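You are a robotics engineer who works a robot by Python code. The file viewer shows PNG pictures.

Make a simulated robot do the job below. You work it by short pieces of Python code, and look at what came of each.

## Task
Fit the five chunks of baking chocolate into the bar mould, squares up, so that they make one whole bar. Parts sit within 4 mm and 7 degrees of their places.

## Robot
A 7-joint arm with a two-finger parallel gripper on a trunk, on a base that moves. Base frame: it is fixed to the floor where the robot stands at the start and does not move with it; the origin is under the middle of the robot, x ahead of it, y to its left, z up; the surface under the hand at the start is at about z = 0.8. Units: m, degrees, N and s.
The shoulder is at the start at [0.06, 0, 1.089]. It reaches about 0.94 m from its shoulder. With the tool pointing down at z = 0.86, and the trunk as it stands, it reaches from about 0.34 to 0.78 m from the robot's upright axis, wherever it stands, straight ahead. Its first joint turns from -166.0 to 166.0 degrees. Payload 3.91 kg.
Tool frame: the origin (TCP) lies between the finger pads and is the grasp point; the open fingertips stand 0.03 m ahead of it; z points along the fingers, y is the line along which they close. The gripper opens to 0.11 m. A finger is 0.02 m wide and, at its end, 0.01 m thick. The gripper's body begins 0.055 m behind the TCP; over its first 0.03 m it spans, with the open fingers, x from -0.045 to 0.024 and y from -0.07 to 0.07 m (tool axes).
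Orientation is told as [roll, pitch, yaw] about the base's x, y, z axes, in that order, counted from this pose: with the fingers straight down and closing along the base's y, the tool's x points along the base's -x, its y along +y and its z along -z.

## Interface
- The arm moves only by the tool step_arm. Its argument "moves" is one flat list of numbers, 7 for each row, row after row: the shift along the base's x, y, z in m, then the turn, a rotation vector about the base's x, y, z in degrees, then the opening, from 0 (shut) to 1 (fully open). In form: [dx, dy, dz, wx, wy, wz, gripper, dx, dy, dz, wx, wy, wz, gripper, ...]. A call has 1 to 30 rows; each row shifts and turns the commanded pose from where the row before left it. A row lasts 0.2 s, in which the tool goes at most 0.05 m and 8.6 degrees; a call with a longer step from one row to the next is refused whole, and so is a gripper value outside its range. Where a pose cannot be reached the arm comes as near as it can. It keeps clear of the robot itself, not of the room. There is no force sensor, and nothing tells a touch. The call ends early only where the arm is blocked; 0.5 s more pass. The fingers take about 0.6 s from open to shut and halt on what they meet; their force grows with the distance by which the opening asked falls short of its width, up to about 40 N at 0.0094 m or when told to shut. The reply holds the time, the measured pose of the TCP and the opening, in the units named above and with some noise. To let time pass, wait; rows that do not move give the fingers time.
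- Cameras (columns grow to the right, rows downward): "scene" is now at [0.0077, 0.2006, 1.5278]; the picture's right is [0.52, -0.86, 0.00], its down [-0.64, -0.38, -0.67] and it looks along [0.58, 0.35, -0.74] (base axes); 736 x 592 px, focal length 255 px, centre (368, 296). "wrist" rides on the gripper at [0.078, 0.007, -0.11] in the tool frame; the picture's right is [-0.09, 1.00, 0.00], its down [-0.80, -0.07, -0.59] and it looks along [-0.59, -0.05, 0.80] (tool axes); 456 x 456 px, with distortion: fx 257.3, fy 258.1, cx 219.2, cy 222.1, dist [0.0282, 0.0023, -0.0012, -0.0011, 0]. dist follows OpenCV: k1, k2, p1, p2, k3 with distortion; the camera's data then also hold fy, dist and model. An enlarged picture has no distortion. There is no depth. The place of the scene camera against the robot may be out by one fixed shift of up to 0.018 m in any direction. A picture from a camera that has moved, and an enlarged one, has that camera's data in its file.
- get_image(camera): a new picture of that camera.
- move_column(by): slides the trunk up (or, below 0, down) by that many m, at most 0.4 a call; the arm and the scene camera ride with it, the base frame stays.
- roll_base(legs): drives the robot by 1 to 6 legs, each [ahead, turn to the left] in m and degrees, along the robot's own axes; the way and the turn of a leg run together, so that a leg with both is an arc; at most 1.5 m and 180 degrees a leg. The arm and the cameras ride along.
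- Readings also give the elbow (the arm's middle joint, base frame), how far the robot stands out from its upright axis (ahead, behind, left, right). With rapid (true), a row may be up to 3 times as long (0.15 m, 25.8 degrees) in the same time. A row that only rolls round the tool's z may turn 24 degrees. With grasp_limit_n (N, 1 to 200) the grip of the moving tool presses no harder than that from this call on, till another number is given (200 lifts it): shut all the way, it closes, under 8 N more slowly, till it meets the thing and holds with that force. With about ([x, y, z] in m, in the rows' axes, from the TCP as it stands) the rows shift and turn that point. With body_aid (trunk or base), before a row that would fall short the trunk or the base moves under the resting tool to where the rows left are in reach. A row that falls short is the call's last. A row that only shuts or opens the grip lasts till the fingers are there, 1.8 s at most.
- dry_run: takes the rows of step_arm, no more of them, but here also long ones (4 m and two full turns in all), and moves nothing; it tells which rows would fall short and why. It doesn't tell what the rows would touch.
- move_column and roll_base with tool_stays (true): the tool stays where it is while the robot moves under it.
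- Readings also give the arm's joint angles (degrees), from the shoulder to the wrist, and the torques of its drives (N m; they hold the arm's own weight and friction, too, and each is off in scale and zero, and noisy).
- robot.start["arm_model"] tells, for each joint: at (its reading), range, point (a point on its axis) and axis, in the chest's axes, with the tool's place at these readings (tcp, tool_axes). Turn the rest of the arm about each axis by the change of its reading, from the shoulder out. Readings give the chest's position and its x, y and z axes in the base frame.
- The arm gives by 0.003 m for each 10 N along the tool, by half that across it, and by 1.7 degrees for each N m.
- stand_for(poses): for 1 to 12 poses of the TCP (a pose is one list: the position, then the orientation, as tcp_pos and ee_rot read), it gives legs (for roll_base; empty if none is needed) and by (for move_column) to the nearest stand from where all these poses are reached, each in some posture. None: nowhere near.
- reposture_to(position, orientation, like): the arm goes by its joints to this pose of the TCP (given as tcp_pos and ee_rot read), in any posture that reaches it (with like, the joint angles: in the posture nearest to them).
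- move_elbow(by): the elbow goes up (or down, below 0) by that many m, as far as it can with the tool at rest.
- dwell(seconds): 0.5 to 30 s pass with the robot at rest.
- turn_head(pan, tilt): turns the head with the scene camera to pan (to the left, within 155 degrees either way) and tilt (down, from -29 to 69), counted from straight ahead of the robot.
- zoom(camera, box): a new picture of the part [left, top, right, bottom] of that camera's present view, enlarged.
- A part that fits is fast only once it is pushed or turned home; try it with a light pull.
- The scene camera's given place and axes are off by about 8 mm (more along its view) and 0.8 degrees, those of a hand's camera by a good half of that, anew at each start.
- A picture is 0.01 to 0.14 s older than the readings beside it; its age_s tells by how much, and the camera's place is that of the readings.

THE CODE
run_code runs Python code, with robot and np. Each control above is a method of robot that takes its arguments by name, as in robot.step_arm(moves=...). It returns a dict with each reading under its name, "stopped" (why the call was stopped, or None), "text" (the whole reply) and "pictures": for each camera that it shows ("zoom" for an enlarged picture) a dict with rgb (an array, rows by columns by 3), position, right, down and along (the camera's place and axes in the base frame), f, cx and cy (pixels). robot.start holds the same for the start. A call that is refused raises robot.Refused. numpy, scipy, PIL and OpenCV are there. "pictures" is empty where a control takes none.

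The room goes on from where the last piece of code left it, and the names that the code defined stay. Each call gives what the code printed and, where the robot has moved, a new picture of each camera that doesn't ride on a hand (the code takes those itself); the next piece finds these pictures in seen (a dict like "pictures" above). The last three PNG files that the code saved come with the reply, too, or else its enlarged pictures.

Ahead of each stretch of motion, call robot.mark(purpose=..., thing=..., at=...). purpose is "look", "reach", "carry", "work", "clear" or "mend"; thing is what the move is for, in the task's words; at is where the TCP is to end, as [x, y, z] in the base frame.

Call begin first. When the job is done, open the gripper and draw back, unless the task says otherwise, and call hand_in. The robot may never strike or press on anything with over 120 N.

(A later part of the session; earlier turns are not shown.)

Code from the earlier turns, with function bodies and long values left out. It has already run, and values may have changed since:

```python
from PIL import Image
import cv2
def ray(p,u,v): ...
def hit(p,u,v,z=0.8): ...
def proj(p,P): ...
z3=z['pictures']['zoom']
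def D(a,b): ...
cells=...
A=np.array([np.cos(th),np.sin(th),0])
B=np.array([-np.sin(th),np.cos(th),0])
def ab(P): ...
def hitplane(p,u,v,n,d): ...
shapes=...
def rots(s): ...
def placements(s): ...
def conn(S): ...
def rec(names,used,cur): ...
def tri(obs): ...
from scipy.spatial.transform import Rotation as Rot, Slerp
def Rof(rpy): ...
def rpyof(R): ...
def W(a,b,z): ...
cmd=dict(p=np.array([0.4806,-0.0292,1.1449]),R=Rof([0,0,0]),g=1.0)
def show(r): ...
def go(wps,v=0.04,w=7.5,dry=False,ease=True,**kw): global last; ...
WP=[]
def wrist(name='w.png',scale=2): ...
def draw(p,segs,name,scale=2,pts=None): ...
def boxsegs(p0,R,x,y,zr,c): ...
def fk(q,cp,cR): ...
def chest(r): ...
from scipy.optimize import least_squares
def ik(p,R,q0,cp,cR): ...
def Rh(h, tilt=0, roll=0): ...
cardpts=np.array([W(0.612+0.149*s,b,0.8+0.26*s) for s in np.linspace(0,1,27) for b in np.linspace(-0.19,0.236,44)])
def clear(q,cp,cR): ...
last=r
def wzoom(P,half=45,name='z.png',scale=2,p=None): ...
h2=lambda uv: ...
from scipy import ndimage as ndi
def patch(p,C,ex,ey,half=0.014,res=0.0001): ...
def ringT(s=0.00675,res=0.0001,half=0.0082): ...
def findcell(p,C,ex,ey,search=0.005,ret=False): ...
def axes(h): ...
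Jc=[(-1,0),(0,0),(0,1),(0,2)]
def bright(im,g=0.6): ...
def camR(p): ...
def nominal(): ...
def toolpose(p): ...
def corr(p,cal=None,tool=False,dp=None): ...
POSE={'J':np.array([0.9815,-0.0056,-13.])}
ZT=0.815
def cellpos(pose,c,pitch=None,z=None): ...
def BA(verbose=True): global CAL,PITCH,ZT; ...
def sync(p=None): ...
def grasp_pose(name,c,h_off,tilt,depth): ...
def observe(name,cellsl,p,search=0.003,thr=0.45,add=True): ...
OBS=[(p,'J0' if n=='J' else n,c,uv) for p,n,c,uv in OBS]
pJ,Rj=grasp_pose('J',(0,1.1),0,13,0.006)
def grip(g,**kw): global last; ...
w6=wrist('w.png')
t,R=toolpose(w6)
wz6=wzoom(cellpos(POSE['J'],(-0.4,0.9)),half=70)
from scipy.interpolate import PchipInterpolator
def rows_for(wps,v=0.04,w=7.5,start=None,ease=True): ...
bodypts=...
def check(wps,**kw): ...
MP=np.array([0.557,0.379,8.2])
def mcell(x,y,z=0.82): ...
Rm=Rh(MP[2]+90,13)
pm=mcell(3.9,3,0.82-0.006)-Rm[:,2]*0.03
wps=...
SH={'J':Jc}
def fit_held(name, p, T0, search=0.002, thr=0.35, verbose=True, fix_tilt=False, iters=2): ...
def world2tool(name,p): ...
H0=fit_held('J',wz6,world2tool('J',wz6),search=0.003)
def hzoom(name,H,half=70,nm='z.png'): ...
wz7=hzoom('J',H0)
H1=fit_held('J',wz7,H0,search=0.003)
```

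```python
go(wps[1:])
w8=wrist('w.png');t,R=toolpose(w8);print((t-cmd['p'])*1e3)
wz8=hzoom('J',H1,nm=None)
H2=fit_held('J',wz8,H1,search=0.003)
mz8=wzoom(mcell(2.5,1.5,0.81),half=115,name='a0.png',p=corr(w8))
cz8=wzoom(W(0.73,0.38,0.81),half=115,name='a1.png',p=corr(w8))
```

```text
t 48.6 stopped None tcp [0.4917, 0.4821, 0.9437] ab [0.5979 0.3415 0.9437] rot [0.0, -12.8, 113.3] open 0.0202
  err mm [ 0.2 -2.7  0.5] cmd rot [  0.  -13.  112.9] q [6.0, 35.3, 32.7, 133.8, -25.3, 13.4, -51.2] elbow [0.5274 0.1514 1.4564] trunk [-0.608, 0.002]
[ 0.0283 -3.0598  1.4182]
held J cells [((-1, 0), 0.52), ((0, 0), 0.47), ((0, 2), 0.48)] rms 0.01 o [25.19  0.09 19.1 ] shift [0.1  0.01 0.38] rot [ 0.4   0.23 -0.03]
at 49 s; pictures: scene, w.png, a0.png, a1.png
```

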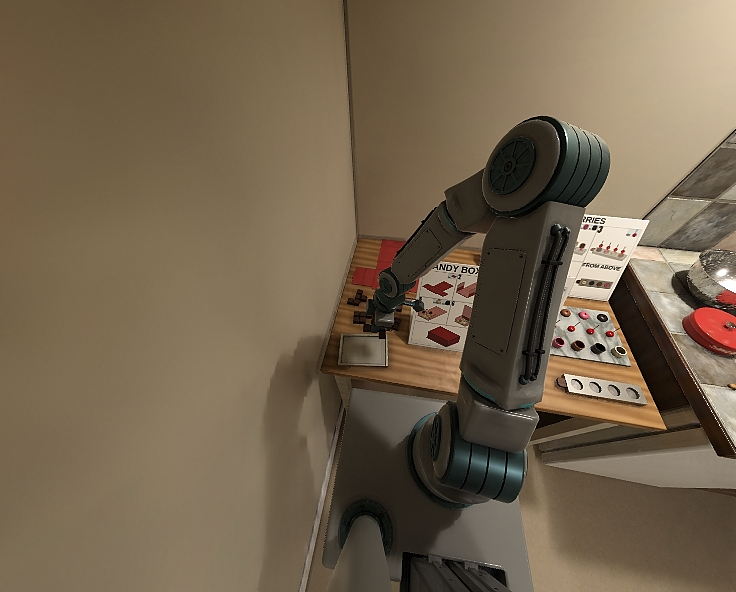

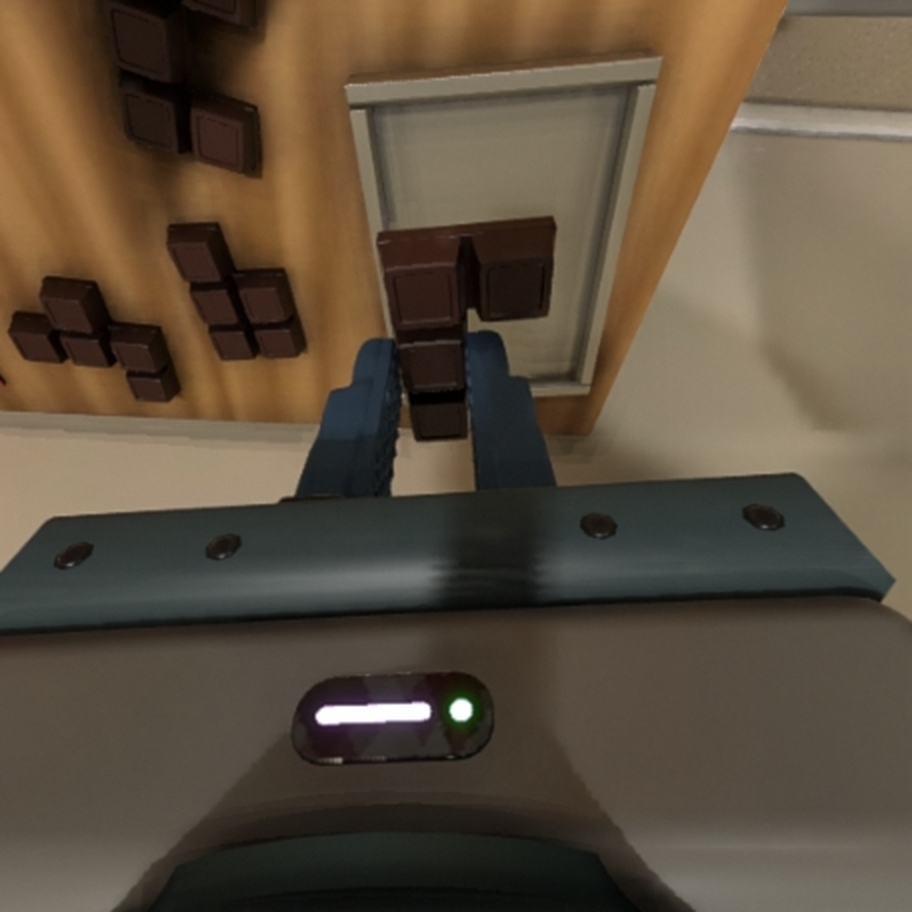

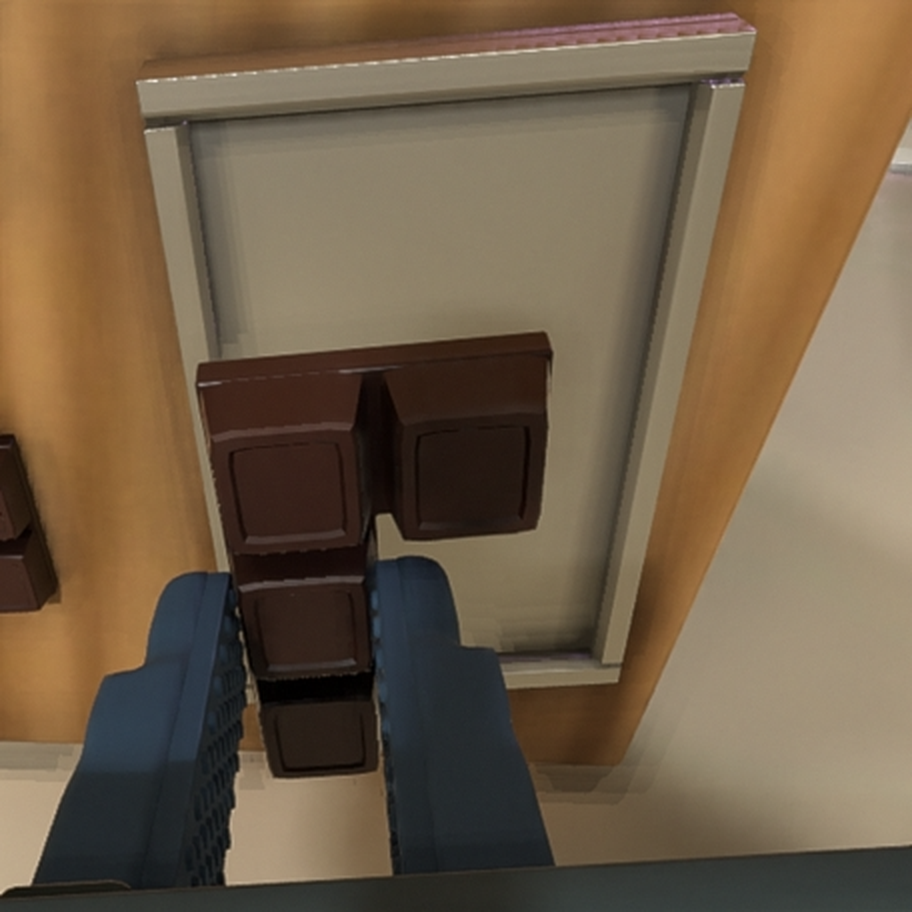

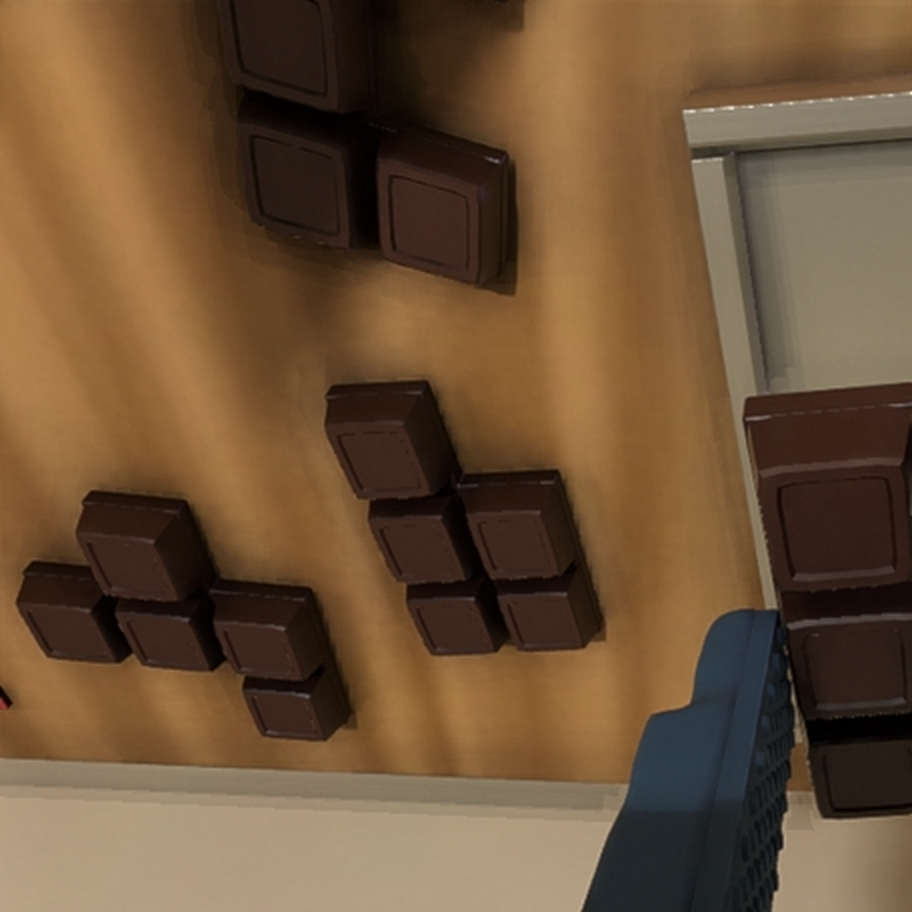

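```python
def wbox(box,name=None,g=1.0):
    q=robot.zoom(camera='wrist',box=box)['pictures']['zoom'];q['tcp']=WP[-1]['tcp'];q['rot']=WP[-1]['rot']
    if name: Image.fromarray(bright(q['rgb'],g)).resize((912,912),Image.LANCZOS).save(name)
    return q
mA=wbox([155,20,231,96],'a0.png');mB=wbox([270,10,346,86],'a1.png');mC=wbox([245,145,321,221],'a2.png')
SH.update(P=shapes['P'],U=shapes['U'],V=shapes['V'],F=shapes['F'])
PITCH=0.024
def fitpose(name,pts):
    f=lambda x:np.concatenate([(cellpos(x,c)-P)[:2] for c,P in pts])*1e3
    s=least_squares(f,np.array([0.7,0.35,0.]));return s.x
for k,v in cells.items():
    POSE[k]=fitpose(k,[(c,hit(z3,*uv,z=ZT)-A*0.008-B*0.003) for c,uv in zip(shapes[k],v)]);print(k,POSE[k])
def locate(name,p,search=0.005,thr=0.4,add=False):
    q=corr(p)
    for it in range(2):
        ex,ey=axes(POSE[name][2]);pts=[];ob=[]
        for c in SH[name]:
            C=cellpos(POSE[name],c);u,v=proj(q,C)[0]
            if not(15<u<441 and 15<v<441): continue
            uv,mx,Cn=findcell(q,C,ex,ey,search=search if it==0 else 0.0015)
            if mx>thr: pts.append((c,Cn));ob.append((p,name,c,uv))
        if len(pts)<2: print(name,'too few',len(pts));return
        old=POSE[name];POSE[name]=fitpose(name,pts)
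    print(name,POSE[name],len(pts),'res mm',np.round([np.linalg.norm((cellpos(POSE[name],c)-P))*1e3 for c,P in pts],2))
    if add: OBS.extend(ob)
    return ob
ob8={}
for k in'PFU':
    c=np.mean(SH[k],0);pz=wzoom(cellpos(POSE[k],c),half=52,name=None,p=corr(w8));ob8[k]=locate(k,pz,search=0.006,thr=0.35)
```

```text
P [0.6659 0.4239 7.099 ]
U [  0.6731   0.3309 -11.5478]
V [ 0.7453  0.3275 -4.6801]
F [ 0.7431  0.4615 -3.7531]
P too few 0
F too few 0
U too few 0
at 49 s; pictures: a0.png, a1.png, a2.png
```

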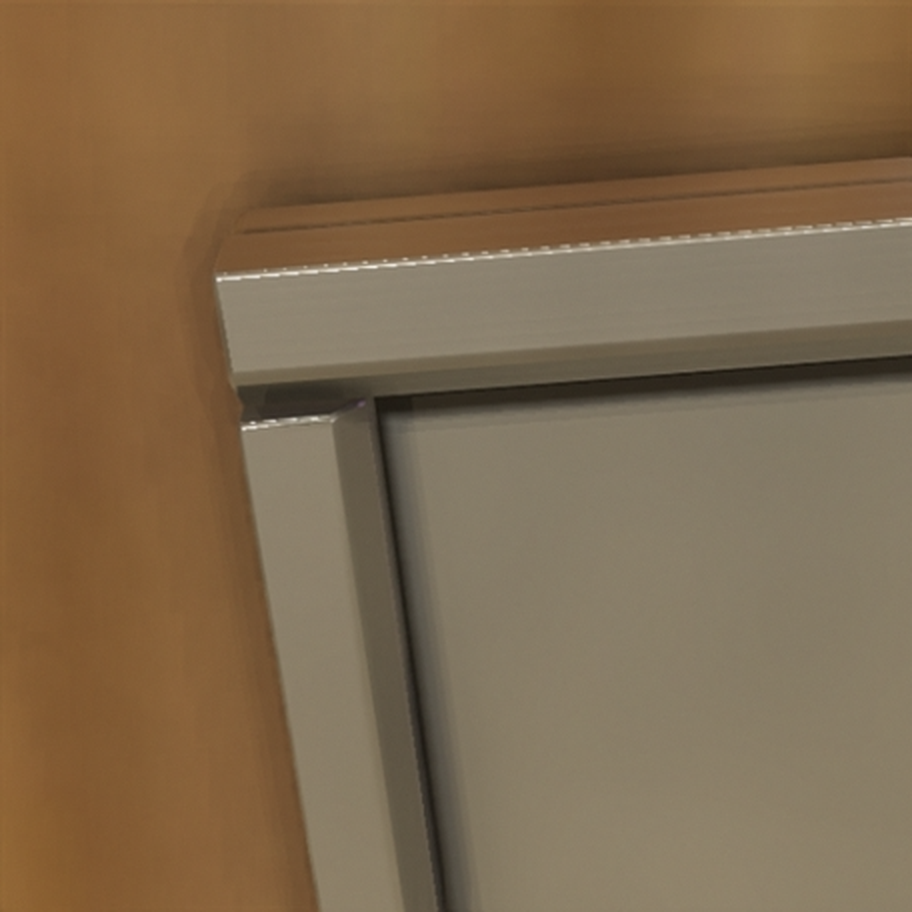

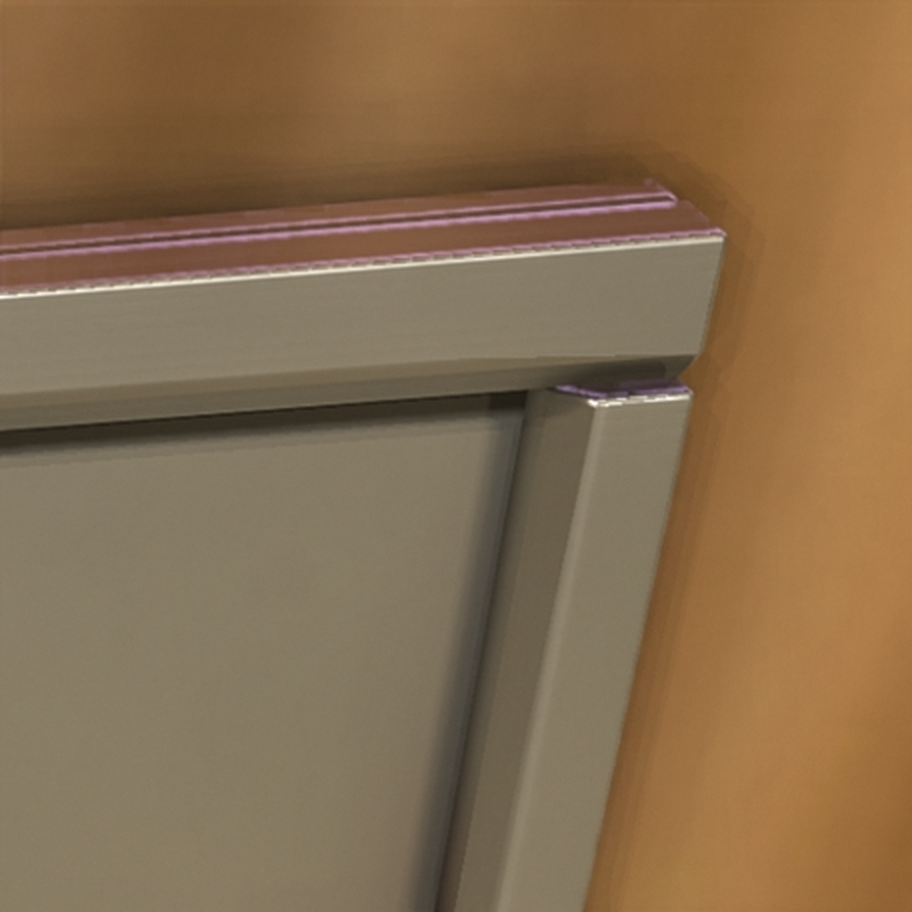

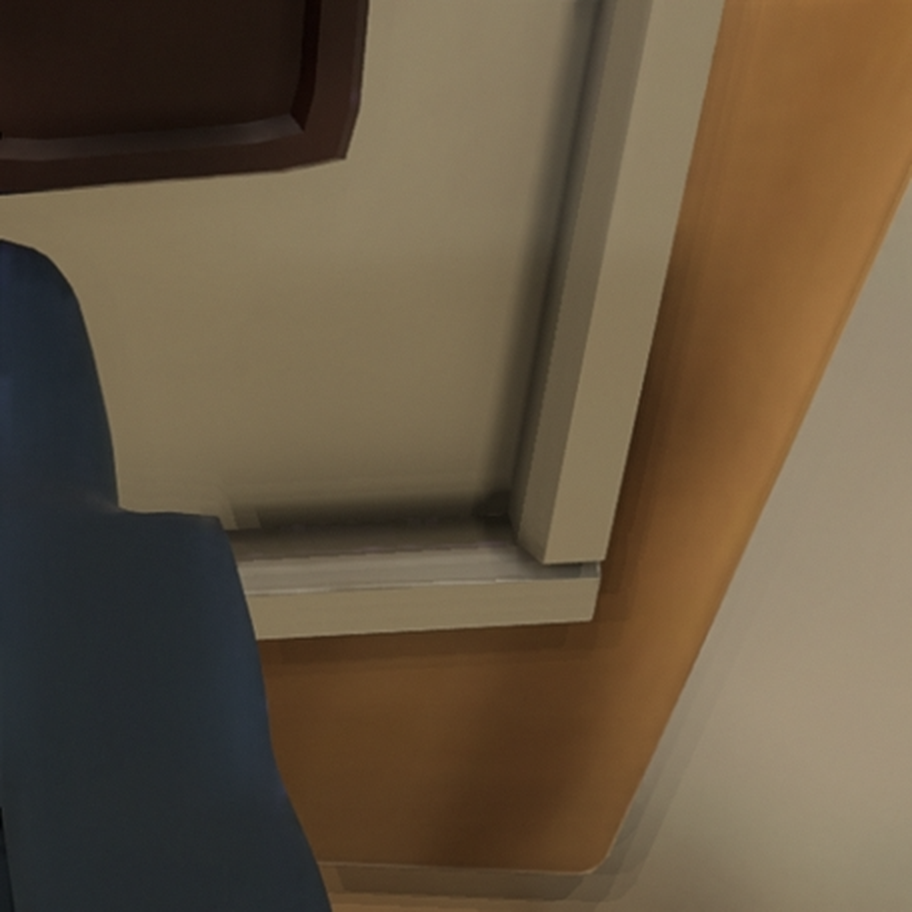

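```python
def mp(x,y,z,M=None):
    M=MP if M is None else M;ex,ey=axes(M[2]);return W(M[0],M[1],z)+x*ex+y*ey
# params: a,b,h, hx,hy (cavity half), wall t, chamfer c, ztop, zcham, zfloor, ztable
def mpts(x):
    hx,hy,t,c,zt,zc,zf,z0=x[3:]
    return dict(ot=lambda sx,sy:(sx*(hx+t),sy*(hy+t),zt),ob=lambda sx,sy:(sx*(hx+t),sy*(hy+t),z0),os=lambda sx,sy:(sx*(hx+t),sy*(hy+t),zf),
      lo=lambda sx,sy:(sx*hx,sy*(hy+t),zt),li=lambda sx,sy:(sx*hx,sy*(hy+c),zt),cb=lambda sx,sy:(sx*hx,sy*hy,zc),fl=lambda sx,sy:(sx*hx,sy*hy,zf))
MO=[(mA,'ot',1,1,(216,275)),(mA,'ob',1,1,(243,211)),(mA,'os',1,1,(238,234)),(mA,'lo',1,1,(241,426)),(mA,'li',1,1,(333,420)),(mA,'cb',1,1,(372,398)),
    (mB,'ot',1,-1,(724,234)),(mB,'ob',1,-1,(650,182)),(mB,'os',1,-1,(677,202)),(mB,'lo',1,-1,(691,394)),(mB,'li',1,-1,(594,402)),(mB,'cb',1,-1,(553,388)),
    (mC,'ot',-1,-1,(592,621)),(mC,'lo',-1,-1,(605,561)),(mC,'li',-1,-1,(544,564)),(mC,'cb',-1,-1,(517,540)),(mC,'fl',-1,-1,(508,515))]
def fitm(z0):
    def f(x):
        F=mpts(x);return np.r_[np.ravel([proj(corr(p),mp(*F[k](sx,sy),M=x[:3]))[0]-h2(uv) for p,k,sx,sy,uv in MO]),(x[-1]-z0)*1e5]
    s=least_squares(f,np.r_[MP,0.072,0.048,0.008,0.002,0.813,0.81,0.804,z0],x_scale='jac');print(s.x[:3],(s.x[3:]*1e3).round(2),'rms',np.sqrt(np.mean(s.fun**2)).round(2));return s.x
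for z0 in(0.798,0.8,0.802): mx_=fitm(z0)
q=corr(cz8)
for k,v in dict(P=[(455,625),(410,547),(378,457),(545,620),(512,540)],F=[(60,627),(158,636),(120,558),(280,712),(258,642)]).items():
    pts_=[(c,hit(q,*h2(uv),ZT)) for c,uv in zip(shapes[k],v)];print(k,fitpose(k,pts_),POSE[k])
print(ab(hit(q,*h2((297,185)),ZT)),ab(hit(q,*h2((427,224)),ZT)),ab(hit(q,*h2((280,48)),ZT)))
# base corners of held chunk
qt=corr(wz7,tool=True);o,Rp=H1
for hgt in(0.015,0.016,0.017,0.018):
    print(hgt,[(Rp.T@(hitplane(qt,*h2(uv),Rp[:,2],Rp[:,2]@o-hgt)-o)*1e3).round(2) for uv in[(220,74),(790,22)]])
for hgt in(0.011,0.012,0.013):
    print(hgt,[(Rp.T@(hitplane(qt,*h2(uv),Rp[:,2],Rp[:,2]@o-hgt)-o)*1e3).round(2) for uv in[(216,109),(802,57)]])
print([(Rp.T@(hitplane(qt,*h2(uv),Rp[:,2],Rp[:,2]@o)-o)*1e3).round(2) for uv in[(245,201),(478,182),(489,368),(277,386),(549,173),(786,156),(775,346),(556,363)]])
```

```text
[0.5636 0.3787 7.2273] [ 73.83  49.23   7.95   2.13 812.52 809.26 803.94 798.  ] rms 1.48
[0.5639 0.3776 7.2273] [ 73.22  48.82   7.88   2.11 814.4  811.16 805.89 800.  ] rms 1.48
[0.5642 0.3765 7.2273] [ 72.61  48.41   7.81   2.1  816.28 813.07 807.84 802.  ] rms 1.48
P [0.6754 0.4203 7.6897] [0.6659 0.4239 7.099 ]
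F [ 0.7555  0.4568 -3.8437] [ 0.7431  0.4615 -3.7531]
[0.7039 0.3197 0.8169] [0.6812 0.3252 0.8169] [0.6994 0.2981 0.8169]
0.015 [array([ 11.15, -11.38, -15.  ]), array([-35.23, -11.3 , -15.  ])]
0.016 [array([ 11.3 , -10.89, -16.  ]), array([-35.43, -10.81, -16.  ])]
0.017 [array([ 11.45, -10.39, -17.  ]), array([-35.62, -10.32, -17.  ])]
0.018 [array([ 11.6,  -9.9, -18. ]), array([-35.82,  -9.82, -18.  ])]
0.011 [array([ 11.38, -10.49, -11.  ]), array([-35.62, -10.35, -11.  ])]
0.012 [array([ 11.54,  -9.97, -12.  ]), array([-35.82,  -9.83, -12.  ])]
0.013 [array([ 11.7 ,  -9.45, -13.  ]), array([-36.03,  -9.31, -13.  ])]
[array([ 8.75, -8.54, -0.  ]), array([-9.32, -8.4 , -0.  ]), array([-9.19,  8.86,  0.  ]), array([ 8.92,  8.93, -0.  ]), array([-14.78,  -8.63,   0.  ]), array([-32.79,  -8.3 ,  -0.  ]), array([-33.2 ,   9.01,  -0.  ]), array([-14.85,   8.91,   0.  ])]
at 49 s; pictures: none, as the robot has not moved
```

```python
mx_=fitm(0.8007);MP=mx_[:3].copy();HX,HY,TW,CH,ZR,ZC,ZF=mx_[3:10]
def mould_edges(pics,search=0.002,freez=True,verbose=True,M0=None):
    M=np.r_[MP,ZR] if M0 is None else M0
    OX,OY=HX+TW,HY+TW
    for it in range(2):
        ex,ey=axes(M[2]);S=[]
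        E=[((x,s*OY),(0,s)) for s in(-1,1) for x in np.arange(-HX+0.003,HX-0.002,0.002)]+[((s*OX,y),(s,0)) for s in(-1,1) for y in np.arange(-OY+0.003,OY-0.002,0.002)]
        for p in pics:
            q=corr(p);im=p['rgb'].astype(np.float32);g=cv2.GaussianBlur(im[...,2]/(im[...,0]+5),(0,0),0.8);lum=im.mean(2)
            for (x,y),n in E:
                sr=search if it==0 else 0.001
                d=np.arange(-sr-0.001,sr+0.001,0.00005);N=n[0]*ex+n[1]*ey
                P=mp(x,y,M[3],M[:3])+d[:,None]*N;uv=proj(q,P)
                if uv.min()<3 or uv.max()>452: continue
                v=ndi.map_coordinates(g,[uv[:,1],uv[:,0]],order=1);l=ndi.map_coordinates(lum,[uv[:,1],uv[:,0]],order=1)
                gr=-ndi.gaussian_filter1d(v,3,order=1);k=20+np.argmax(gr[20:-20]);
                vi,vo=v[max(k-22,0):k-12].mean(),v[k+12:k+22].mean()
                if 0.58<vi<0.95 and vo<0.56 and vi-vo>0.17 and l[max(k-22,0):k-12].mean()>45:
                    S.append((q,uv[k],(x,y),n))
        def f(m):
            ex,ey=axes(m[2]);r=[]
            for q,uv,(x,y),n in S:
                r.append((hit(q,*uv,m[3])-mp(x,y,m[3],m[:3]))@(n[0]*ex+n[1]*ey)/0.0002)
            return np.r_[r,(m[3]-ZR)/(0.002 if freez else 1e-6),(m[:2]-MP[:2])/0.003,(m[2]-MP[2])/1.0]
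        s=least_squares(f,M,x_scale=[1e-3,1e-3,1,1e-3],loss='cauchy');M=s.x
    if verbose:
        ns=[t[3] for t in S];r=s.fun[:len(S)]*0.2
        print('mould',M,{n:(ns.count(n),round(float(np.median([x for x,m in zip(r,ns) if m==n])),2)) for n in set(ns)},'mad',np.median(np.abs(r)).round(3))
    return M
M8=mould_edges([mz8]);mould_edges([mA,mB,mC])
HP=0.015
TGT=dict(J=((5,3),90),P=((5,0),90),U=((2,2),-90),V=((2,1),90),F=((0,0),0))
def tcells(n):
    (x0,y0),r=TGT[n];c,s=round(np.cos(np.radians(r))),round(np.sin(np.radians(r)));return[(x0+c*x-s*y,y0+s*x+c*y) for x,y in SH[n]]
print({n:tcells(n) for n in TGT},len({c for n in TGT for c in tcells(n)}))
def place_pose(n,H,ztop,M=None,bias=(0,0)):
    M=MP if M is None else M;(x0,y0),r=TGT[n]
    O=mp((x0-2.5)*0.024+bias[0],(y0-1.5)*0.024+bias[1],ztop,M[:3]);ex,ey=axes(M[2]+r)
    R=np.stack([ex,ey,[0,0,1]],1)@H[1].T;return O-R@H[0],R
def tipdepth(H): return [round(float(-(H[1][:,2]@(np.array([x,y,0.03])-H[0])))*1e3,2) for x in(-0.0095,0.0095) for y in(-0.015,0.015)]
print('tip depth',tipdepth(H1))
pp,Rp_=place_pose('J',H1,ZR+0.005+HP,bias=(0.0004,0.0004));print(ab(pp),rpyof(Rp_))
```

```text
[0.564  0.3772 7.2273] [ 73.01  48.68   7.86   2.11 815.06 811.83 806.57 800.7 ] rms 1.48
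mould [0.5645 0.3764 7.1884 0.8163] {(0, 1): (51, 0.04), (1, 0): (32, -0.02), (-1, 0): (11, -0.54), (0, -1): (71, 0.04)} mad 0.051
mould [0.5643 0.3766 7.302  0.8159] {(0, 1): (14, 0.01), (1, 0): (41, -0.04), (-1, 0): (15, 0.0), (0, -1): (44, -0.0)} mad 0.087
{'J': [(5, 2), (5, 3), (4, 3), (3, 3)], 'P': [(4, 0), (4, 1), (4, 2), (5, 0), (5, 1)], 'U': [(3, 2), (3, 1), (3, 0), (2, 2), (2, 0)], 'V': [(0, 1), (0, 2), (0, 3), (1, 3), (2, 3)], 'F': [(1, 2), (1, 1), (2, 1), (0, 0), (1, 0)]} 24
tip depth [3.24, 3.15, 7.52, 7.43]
[0.6053 0.3419 0.8589] [  0.1714 -13.0273 111.8625]
at 49 s; pictures: none, as the robot has not moved
```

```python
sync(w8)
robot.mark(purpose='carry',thing='L-shaped chunk of chocolate',at=place_pose('J',H1,ZF+HP+0.002)[0].tolist())
go([(pp,Rp_,0)],v=0.03)
def held_world(H,p):
    t,R=toolpose(p);return t+R@H[0],R@H[1]
def rel(n,H,p,M):
    O,Rw=held_world(H,p);ex,ey=axes(M[2]);out=[]
    for c,tc in zip(SH[n],tcells(n)):
        P=O+Rw@np.array([c[0],c[1],0])*0.024-mp((tc[0]-2.5)*0.024,(tc[1]-1.5)*0.024,M[3],M[:3])
        out.append([*tc,P@ex*1e3,P@ey*1e3,(P[2]-HP)*1e3])
    print('cell, dx, dy, underside above rim (mm)');print(np.array(out).round(2))
w9=wrist('w.png');t,R=toolpose(w9);print((t-cmd['p'])*1e3)
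wz9=hzoom('J',H1,nm=None);H2=fit_held('J',wz9,H1,fix_tilt=True)
m9=[wbox([120,50,290,220],'a0.png'),wbox([270,40,440,210],'a1.png')]
M9=mould_edges(m9);rel('J',H2,w9,M9)
```

```text
sync mm [ 0.  -3.1  1.4] deg [-0.1  -0.05  0.34]
t 49.8 stopped None tcp [0.4989, 0.4832, 0.8573] ab [0.6052 0.3408 0.8573] rot [0.3, -13.0, 111.6] open 0.0202
  err mm [ 0.2 -1.1 -1.6] cmd rot [  0.2 -13.  111.9] q [-5.4, 47.5, 18.5, 130.0, -29.0, 1.5, -48.5] elbow [0.5814 0.199  1.3925] trunk [-0.608, 0.002]
[ 0.3718 -0.837  -2.8819]
held J cells [((-1, 0), 0.59), ((0, 0), 0.57), ((0, 1), 0.49), ((0, 2), 0.55)] rms 0.165 o [25.13  0.08 19.  ] shift [0.04 0.   0.28] rot [ 0.25 -0.    0.01]
mould [0.5646 0.3757 7.2043 0.815 ] {(0, 1): (18, 0.01), (1, 0): (59, -0.01), (0, -1): (42, 0.0)} mad 0.046
cell, dx, dy, underside above rim (mm)
[[ 5.    2.   -0.41 -0.02  1.9 ]
 [ 5.    3.   -0.32 -0.02  1.9 ]
 [ 4.    3.   -0.32  0.07  2.03]
 [ 3.    3.   -0.32  0.17  2.16]]
at 50 s; pictures: scene, w.png, a0.png, a1.png
```

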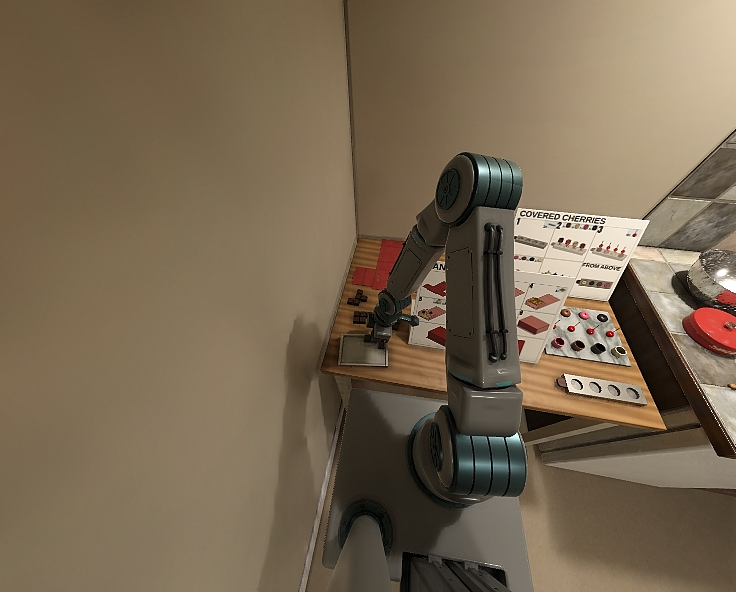

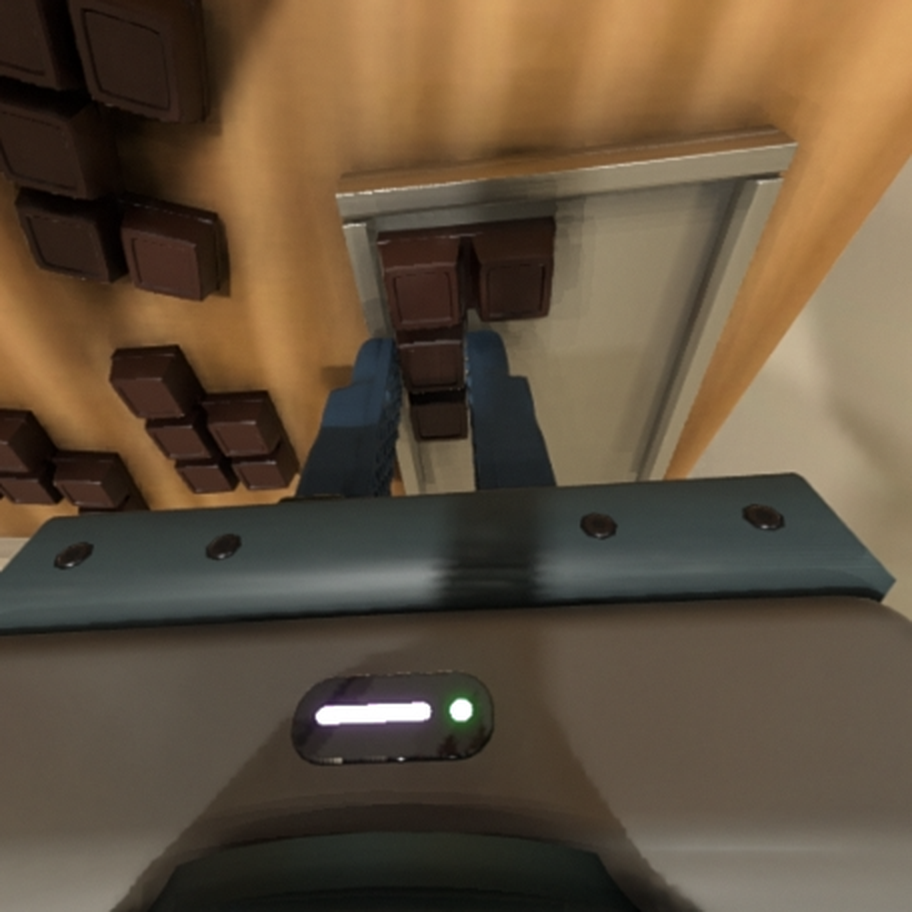

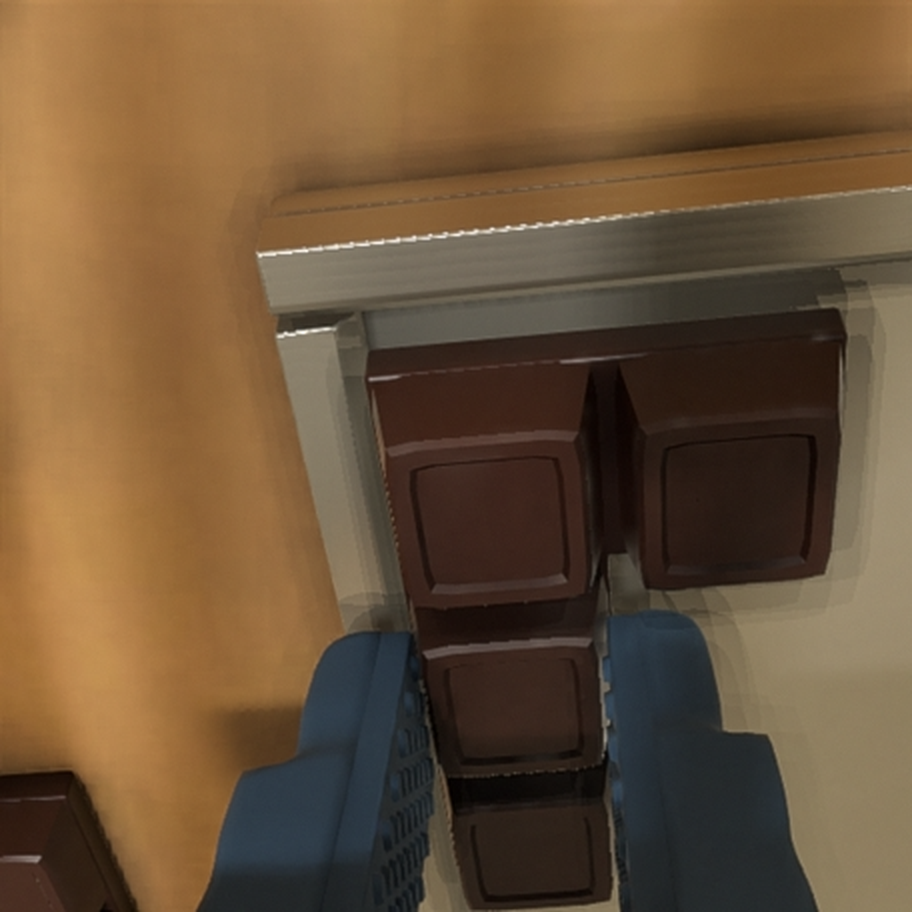

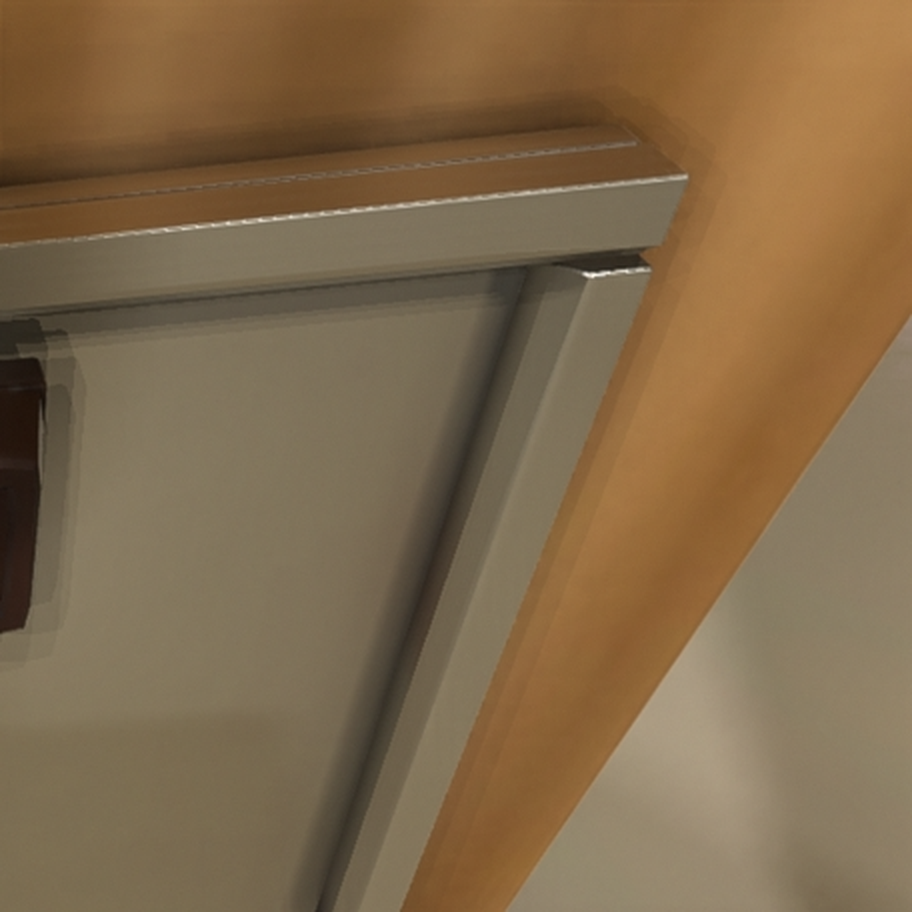

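```python
def nudge(dx,dy,dz,v=0.006,dth=0,g=None):
    ex,ey=axes(MP[2]);R=Rot.from_euler('z',dth,degrees=True).as_matrix()@cmd['R']
    return go([(cmd['p']+(dx*ex+dy*ey+np.array([0,0,dz]))*1e-3,R,cmd['g'] if g is None else g)],v=v)
nudge(0.7,0.3,-8.3,v=0.005)
w10=wrist('w.png');t,R=toolpose(w10);print((t-cmd['p'])*1e3)
wz10=hzoom('J',H1,nm=None);H3=fit_held('J',wz10,H2,fix_tilt=True)
m10=[wbox([120,60,290,230],'a0.png'),wbox([280,50,450,220])]
M10=mould_edges(m10);rel('J',H3,w10,M10)
```

```text
t 50.8 stopped None tcp [0.4978, 0.4841, 0.8489] ab [0.6044 0.3419 0.8489] rot [0.3, -13.0, 111.6] open 0.0202
  err mm [-1.5  0.3 -1.7] cmd rot [  0.2 -13.  111.9] q [-6.5, 48.7, 17.4, 129.6, -29.0, 0.5, -48.4] elbow [0.5833 0.2026 1.3857] trunk [-0.608, 0.002]
[-2.1468  0.4704 -1.9999]
held J cells [((-1, 0), 0.59), ((0, 0), 0.56), ((0, 1), 0.49), ((0, 2), 0.55)] rms 0.175 o [25.09  0.08 19.12] shift [-0.03 -0.    0.12] rot [ 0.07  0.03 -0.01]
mould [0.5638 0.3761 7.239  0.8155] {(0, 1): (16, 0.01), (1, 0): (57, 0.0), (0, -1): (44, 0.0)} mad 0.047
cell, dx, dy, underside above rim (mm)
[[ 5.    2.   -1.3  -0.84 -6.15]
 [ 5.    3.   -1.22 -0.84 -6.16]
 [ 4.    3.   -1.22 -0.76 -6.06]
 [ 3.    3.   -1.21 -0.67 -5.95]]
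at 51 s; pictures: scene, w.png, a0.png
```

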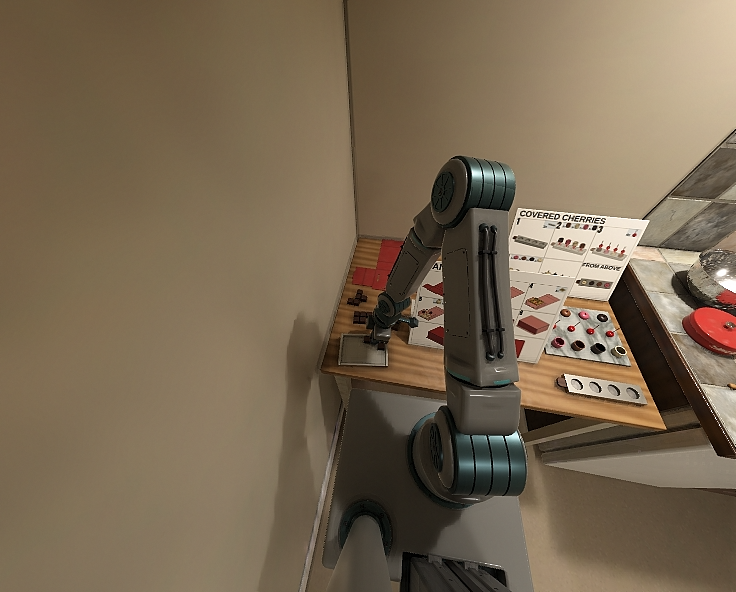

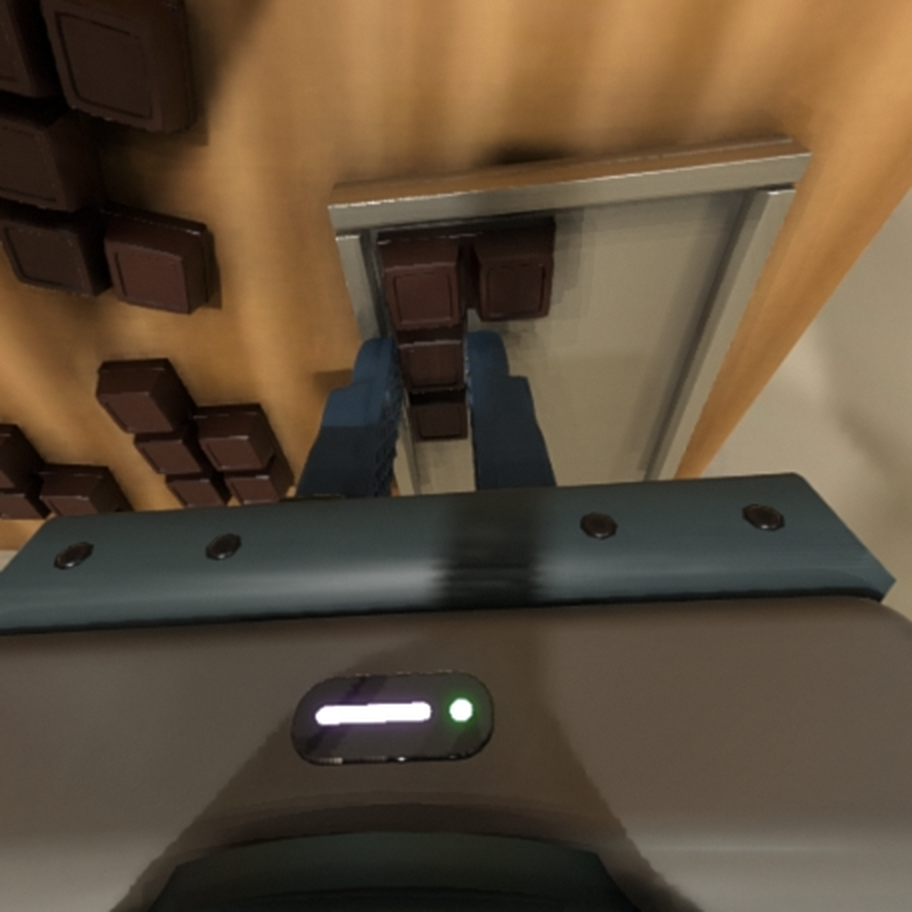

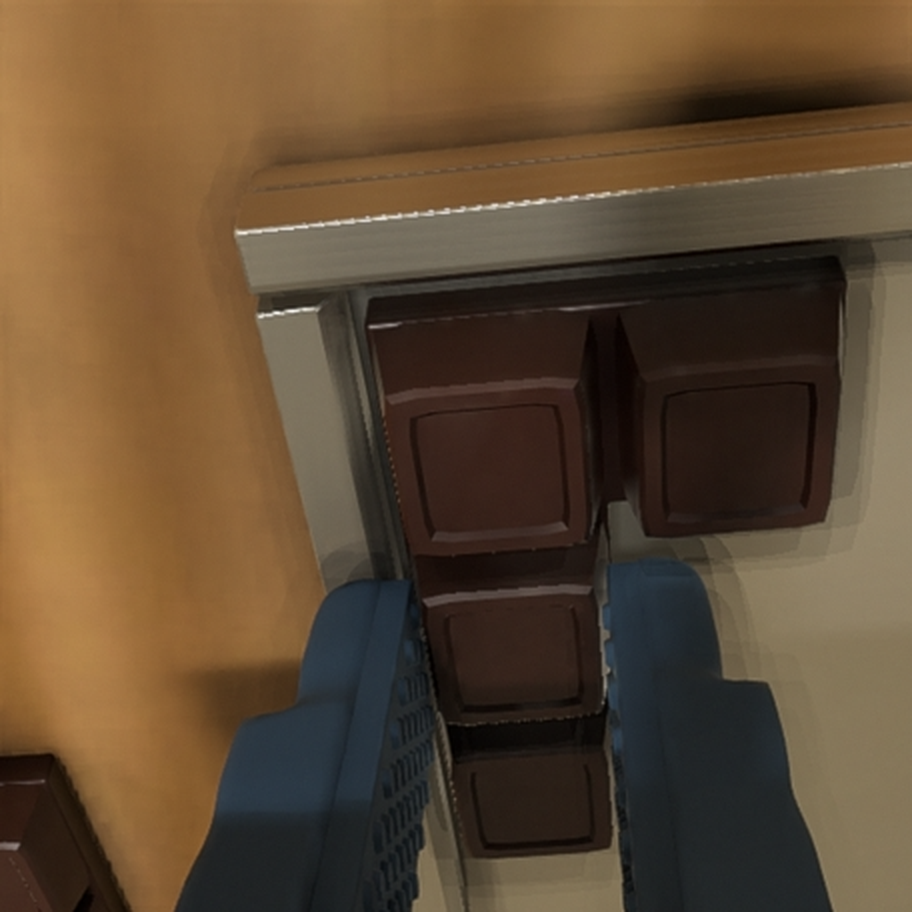

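```python
def measure(n,H,boxes,names=('a0.png',None)):
    p=wrist('w.png');t,R=toolpose(p);print('track',(t-cmd['p'])*1e3)
    hz=hzoom(n,H,nm=None);Hn=fit_held(n,hz,H,fix_tilt=True)
    ms=[wbox(b,nm) for b,nm in zip(boxes,list(names)+[None]*3)]
    M=mould_edges(ms);rel(n,Hn,p,M);return Hn,M
nudge(1.6,1.2,-0.5)
H3,M10=measure('J',H2,[[120,60,290,230],[280,50,450,220]])
```

```text
t 51.5 stopped None tcp [0.5006, 0.4846, 0.848] ab [0.6072 0.3417 0.848 ] rot [0.3, -13.0, 111.6] open 0.0202
  err mm [-0.4  1.8 -2.1] cmd rot [  0.2 -13.  111.9] q [-6.1, 48.8, 17.6, 129.4, -29.2, 0.7, -48.6] elbow [0.5855 0.1999 1.3913] trunk [-0.608, 0.002]
track [-1.5853  1.3727 -2.2914]
held J cells [((-1, 0), 0.59), ((0, 0), 0.56), ((0, 1), 0.49), ((0, 2), 0.55)] rms 0.17 o [25.11  0.08 19.09] shift [-0.02  0.    0.09] rot [ 0.07  0.03 -0.01]
mould [0.5642 0.3764 7.2587 0.8151] {(0, 1): (15, -0.0), (1, 0): (57, 0.0), (0, -1): (43, 0.0)} mad 0.048
cell, dx, dy, underside above rim (mm)
[[ 5.    2.   -0.09  0.77 -6.44]
 [ 5.    3.   -0.02  0.77 -6.47]
 [ 4.    3.   -0.02  0.84 -6.36]
 [ 3.    3.   -0.02  0.92 -6.25]]
at 52 s; pictures: scene, w.png, a0.png
```

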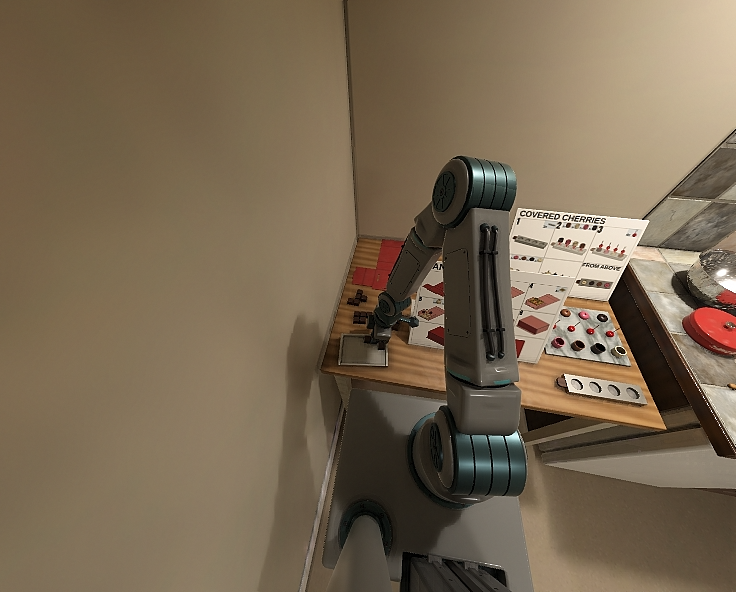

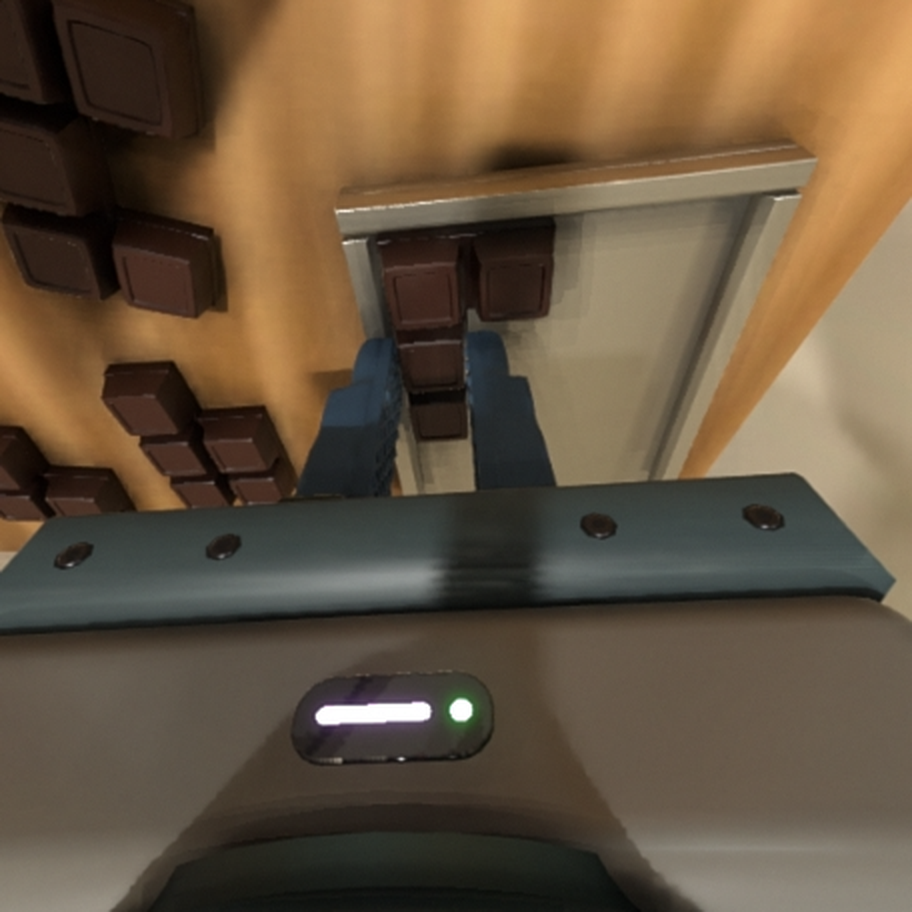

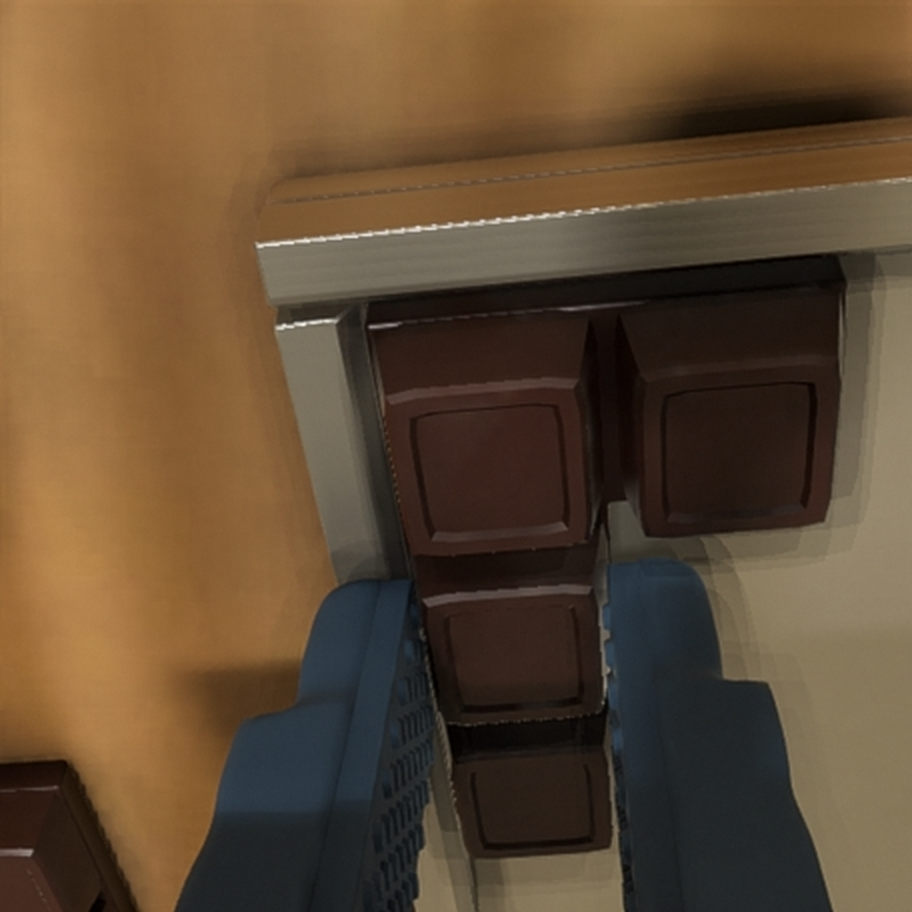

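```python
robot.mark(purpose='clear',thing='L-shaped chunk of chocolate',at=(cmd['p']+[0,0,0.04]).tolist())
grip(0.30)
H4,M11=measure('J',H3,[[120,60,290,230],[280,50,450,220]])
sz=robot.zoom(camera='scene',box=[335,235,455,375])['pictures']['zoom']
t,Rt,Ps,Ax=fk(last['joint angles'],*chest(last))
circ=lambda c,n,r:[c+r*(np.cos(u)*np.cross(n,[0,0,1])/np.linalg.norm(np.cross(n,[0,0,1]))+np.sin(u)*np.cross(n,np.cross(n,[0,0,1]))/np.linalg.norm(np.cross(n,[0,0,1]))) for u in np.linspace(0,6.283,30)]
segs=[(circ(Ps[5]+Ax[5]*s,Ax[5],0.04),'red') for s in(-0.05,0.05)]+[(circ(Ps[5]-Ax[4]*s,Ax[4],0.05),'yellow') for s in(0.08,0.16)]+boxsegs(t,Rt,(-0.045,0.024),(-0.07,0.07),(-0.055,-0.085),'cyan')
im=draw(sz,segs,'a1.png',scale=2)
```

```text
t 52.1 stopped None tcp [0.5009, 0.4843, 0.8485] ab [0.6074 0.3413 0.8485] rot [0.3, -13.0, 111.6] open 0.0329
  err mm [-0.1  1.5 -1.6] cmd rot [  0.2 -13.  111.9] q [-6.0, 48.8, 17.6, 129.4, -29.2, 0.7, -48.6] elbow [0.5876 0.1997 1.3831] trunk [-0.608, 0.002]
track [-0.7255  0.0392 -2.013 ]
held J cells [((-1, 0), 0.58), ((0, 0), 0.55), ((0, 1), 0.55), ((0, 2), 0.55)] rms 0.115 o [24.24  0.25 19.34] shift [-0.86  0.17  0.25] rot [ 0.05 -0.13  0.02]
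mould [0.5645 0.3757 7.1663 0.8157] {(0, 1): (28, 0.03), (1, 0): (57, -0.0), (0, -1): (43, 0.0)} mad 0.05
cell, dx, dy, underside above rim (mm)
[[ 5.    2.   -0.13  0.77 -6.83]
 [ 5.    3.   -0.1   0.77 -6.82]
 [ 4.    3.   -0.1   0.8  -6.69]
 [ 3.    3.   -0.1   0.83 -6.57]]
at 52 s; pictures: scene, w.png, a0.png, a1.png
```

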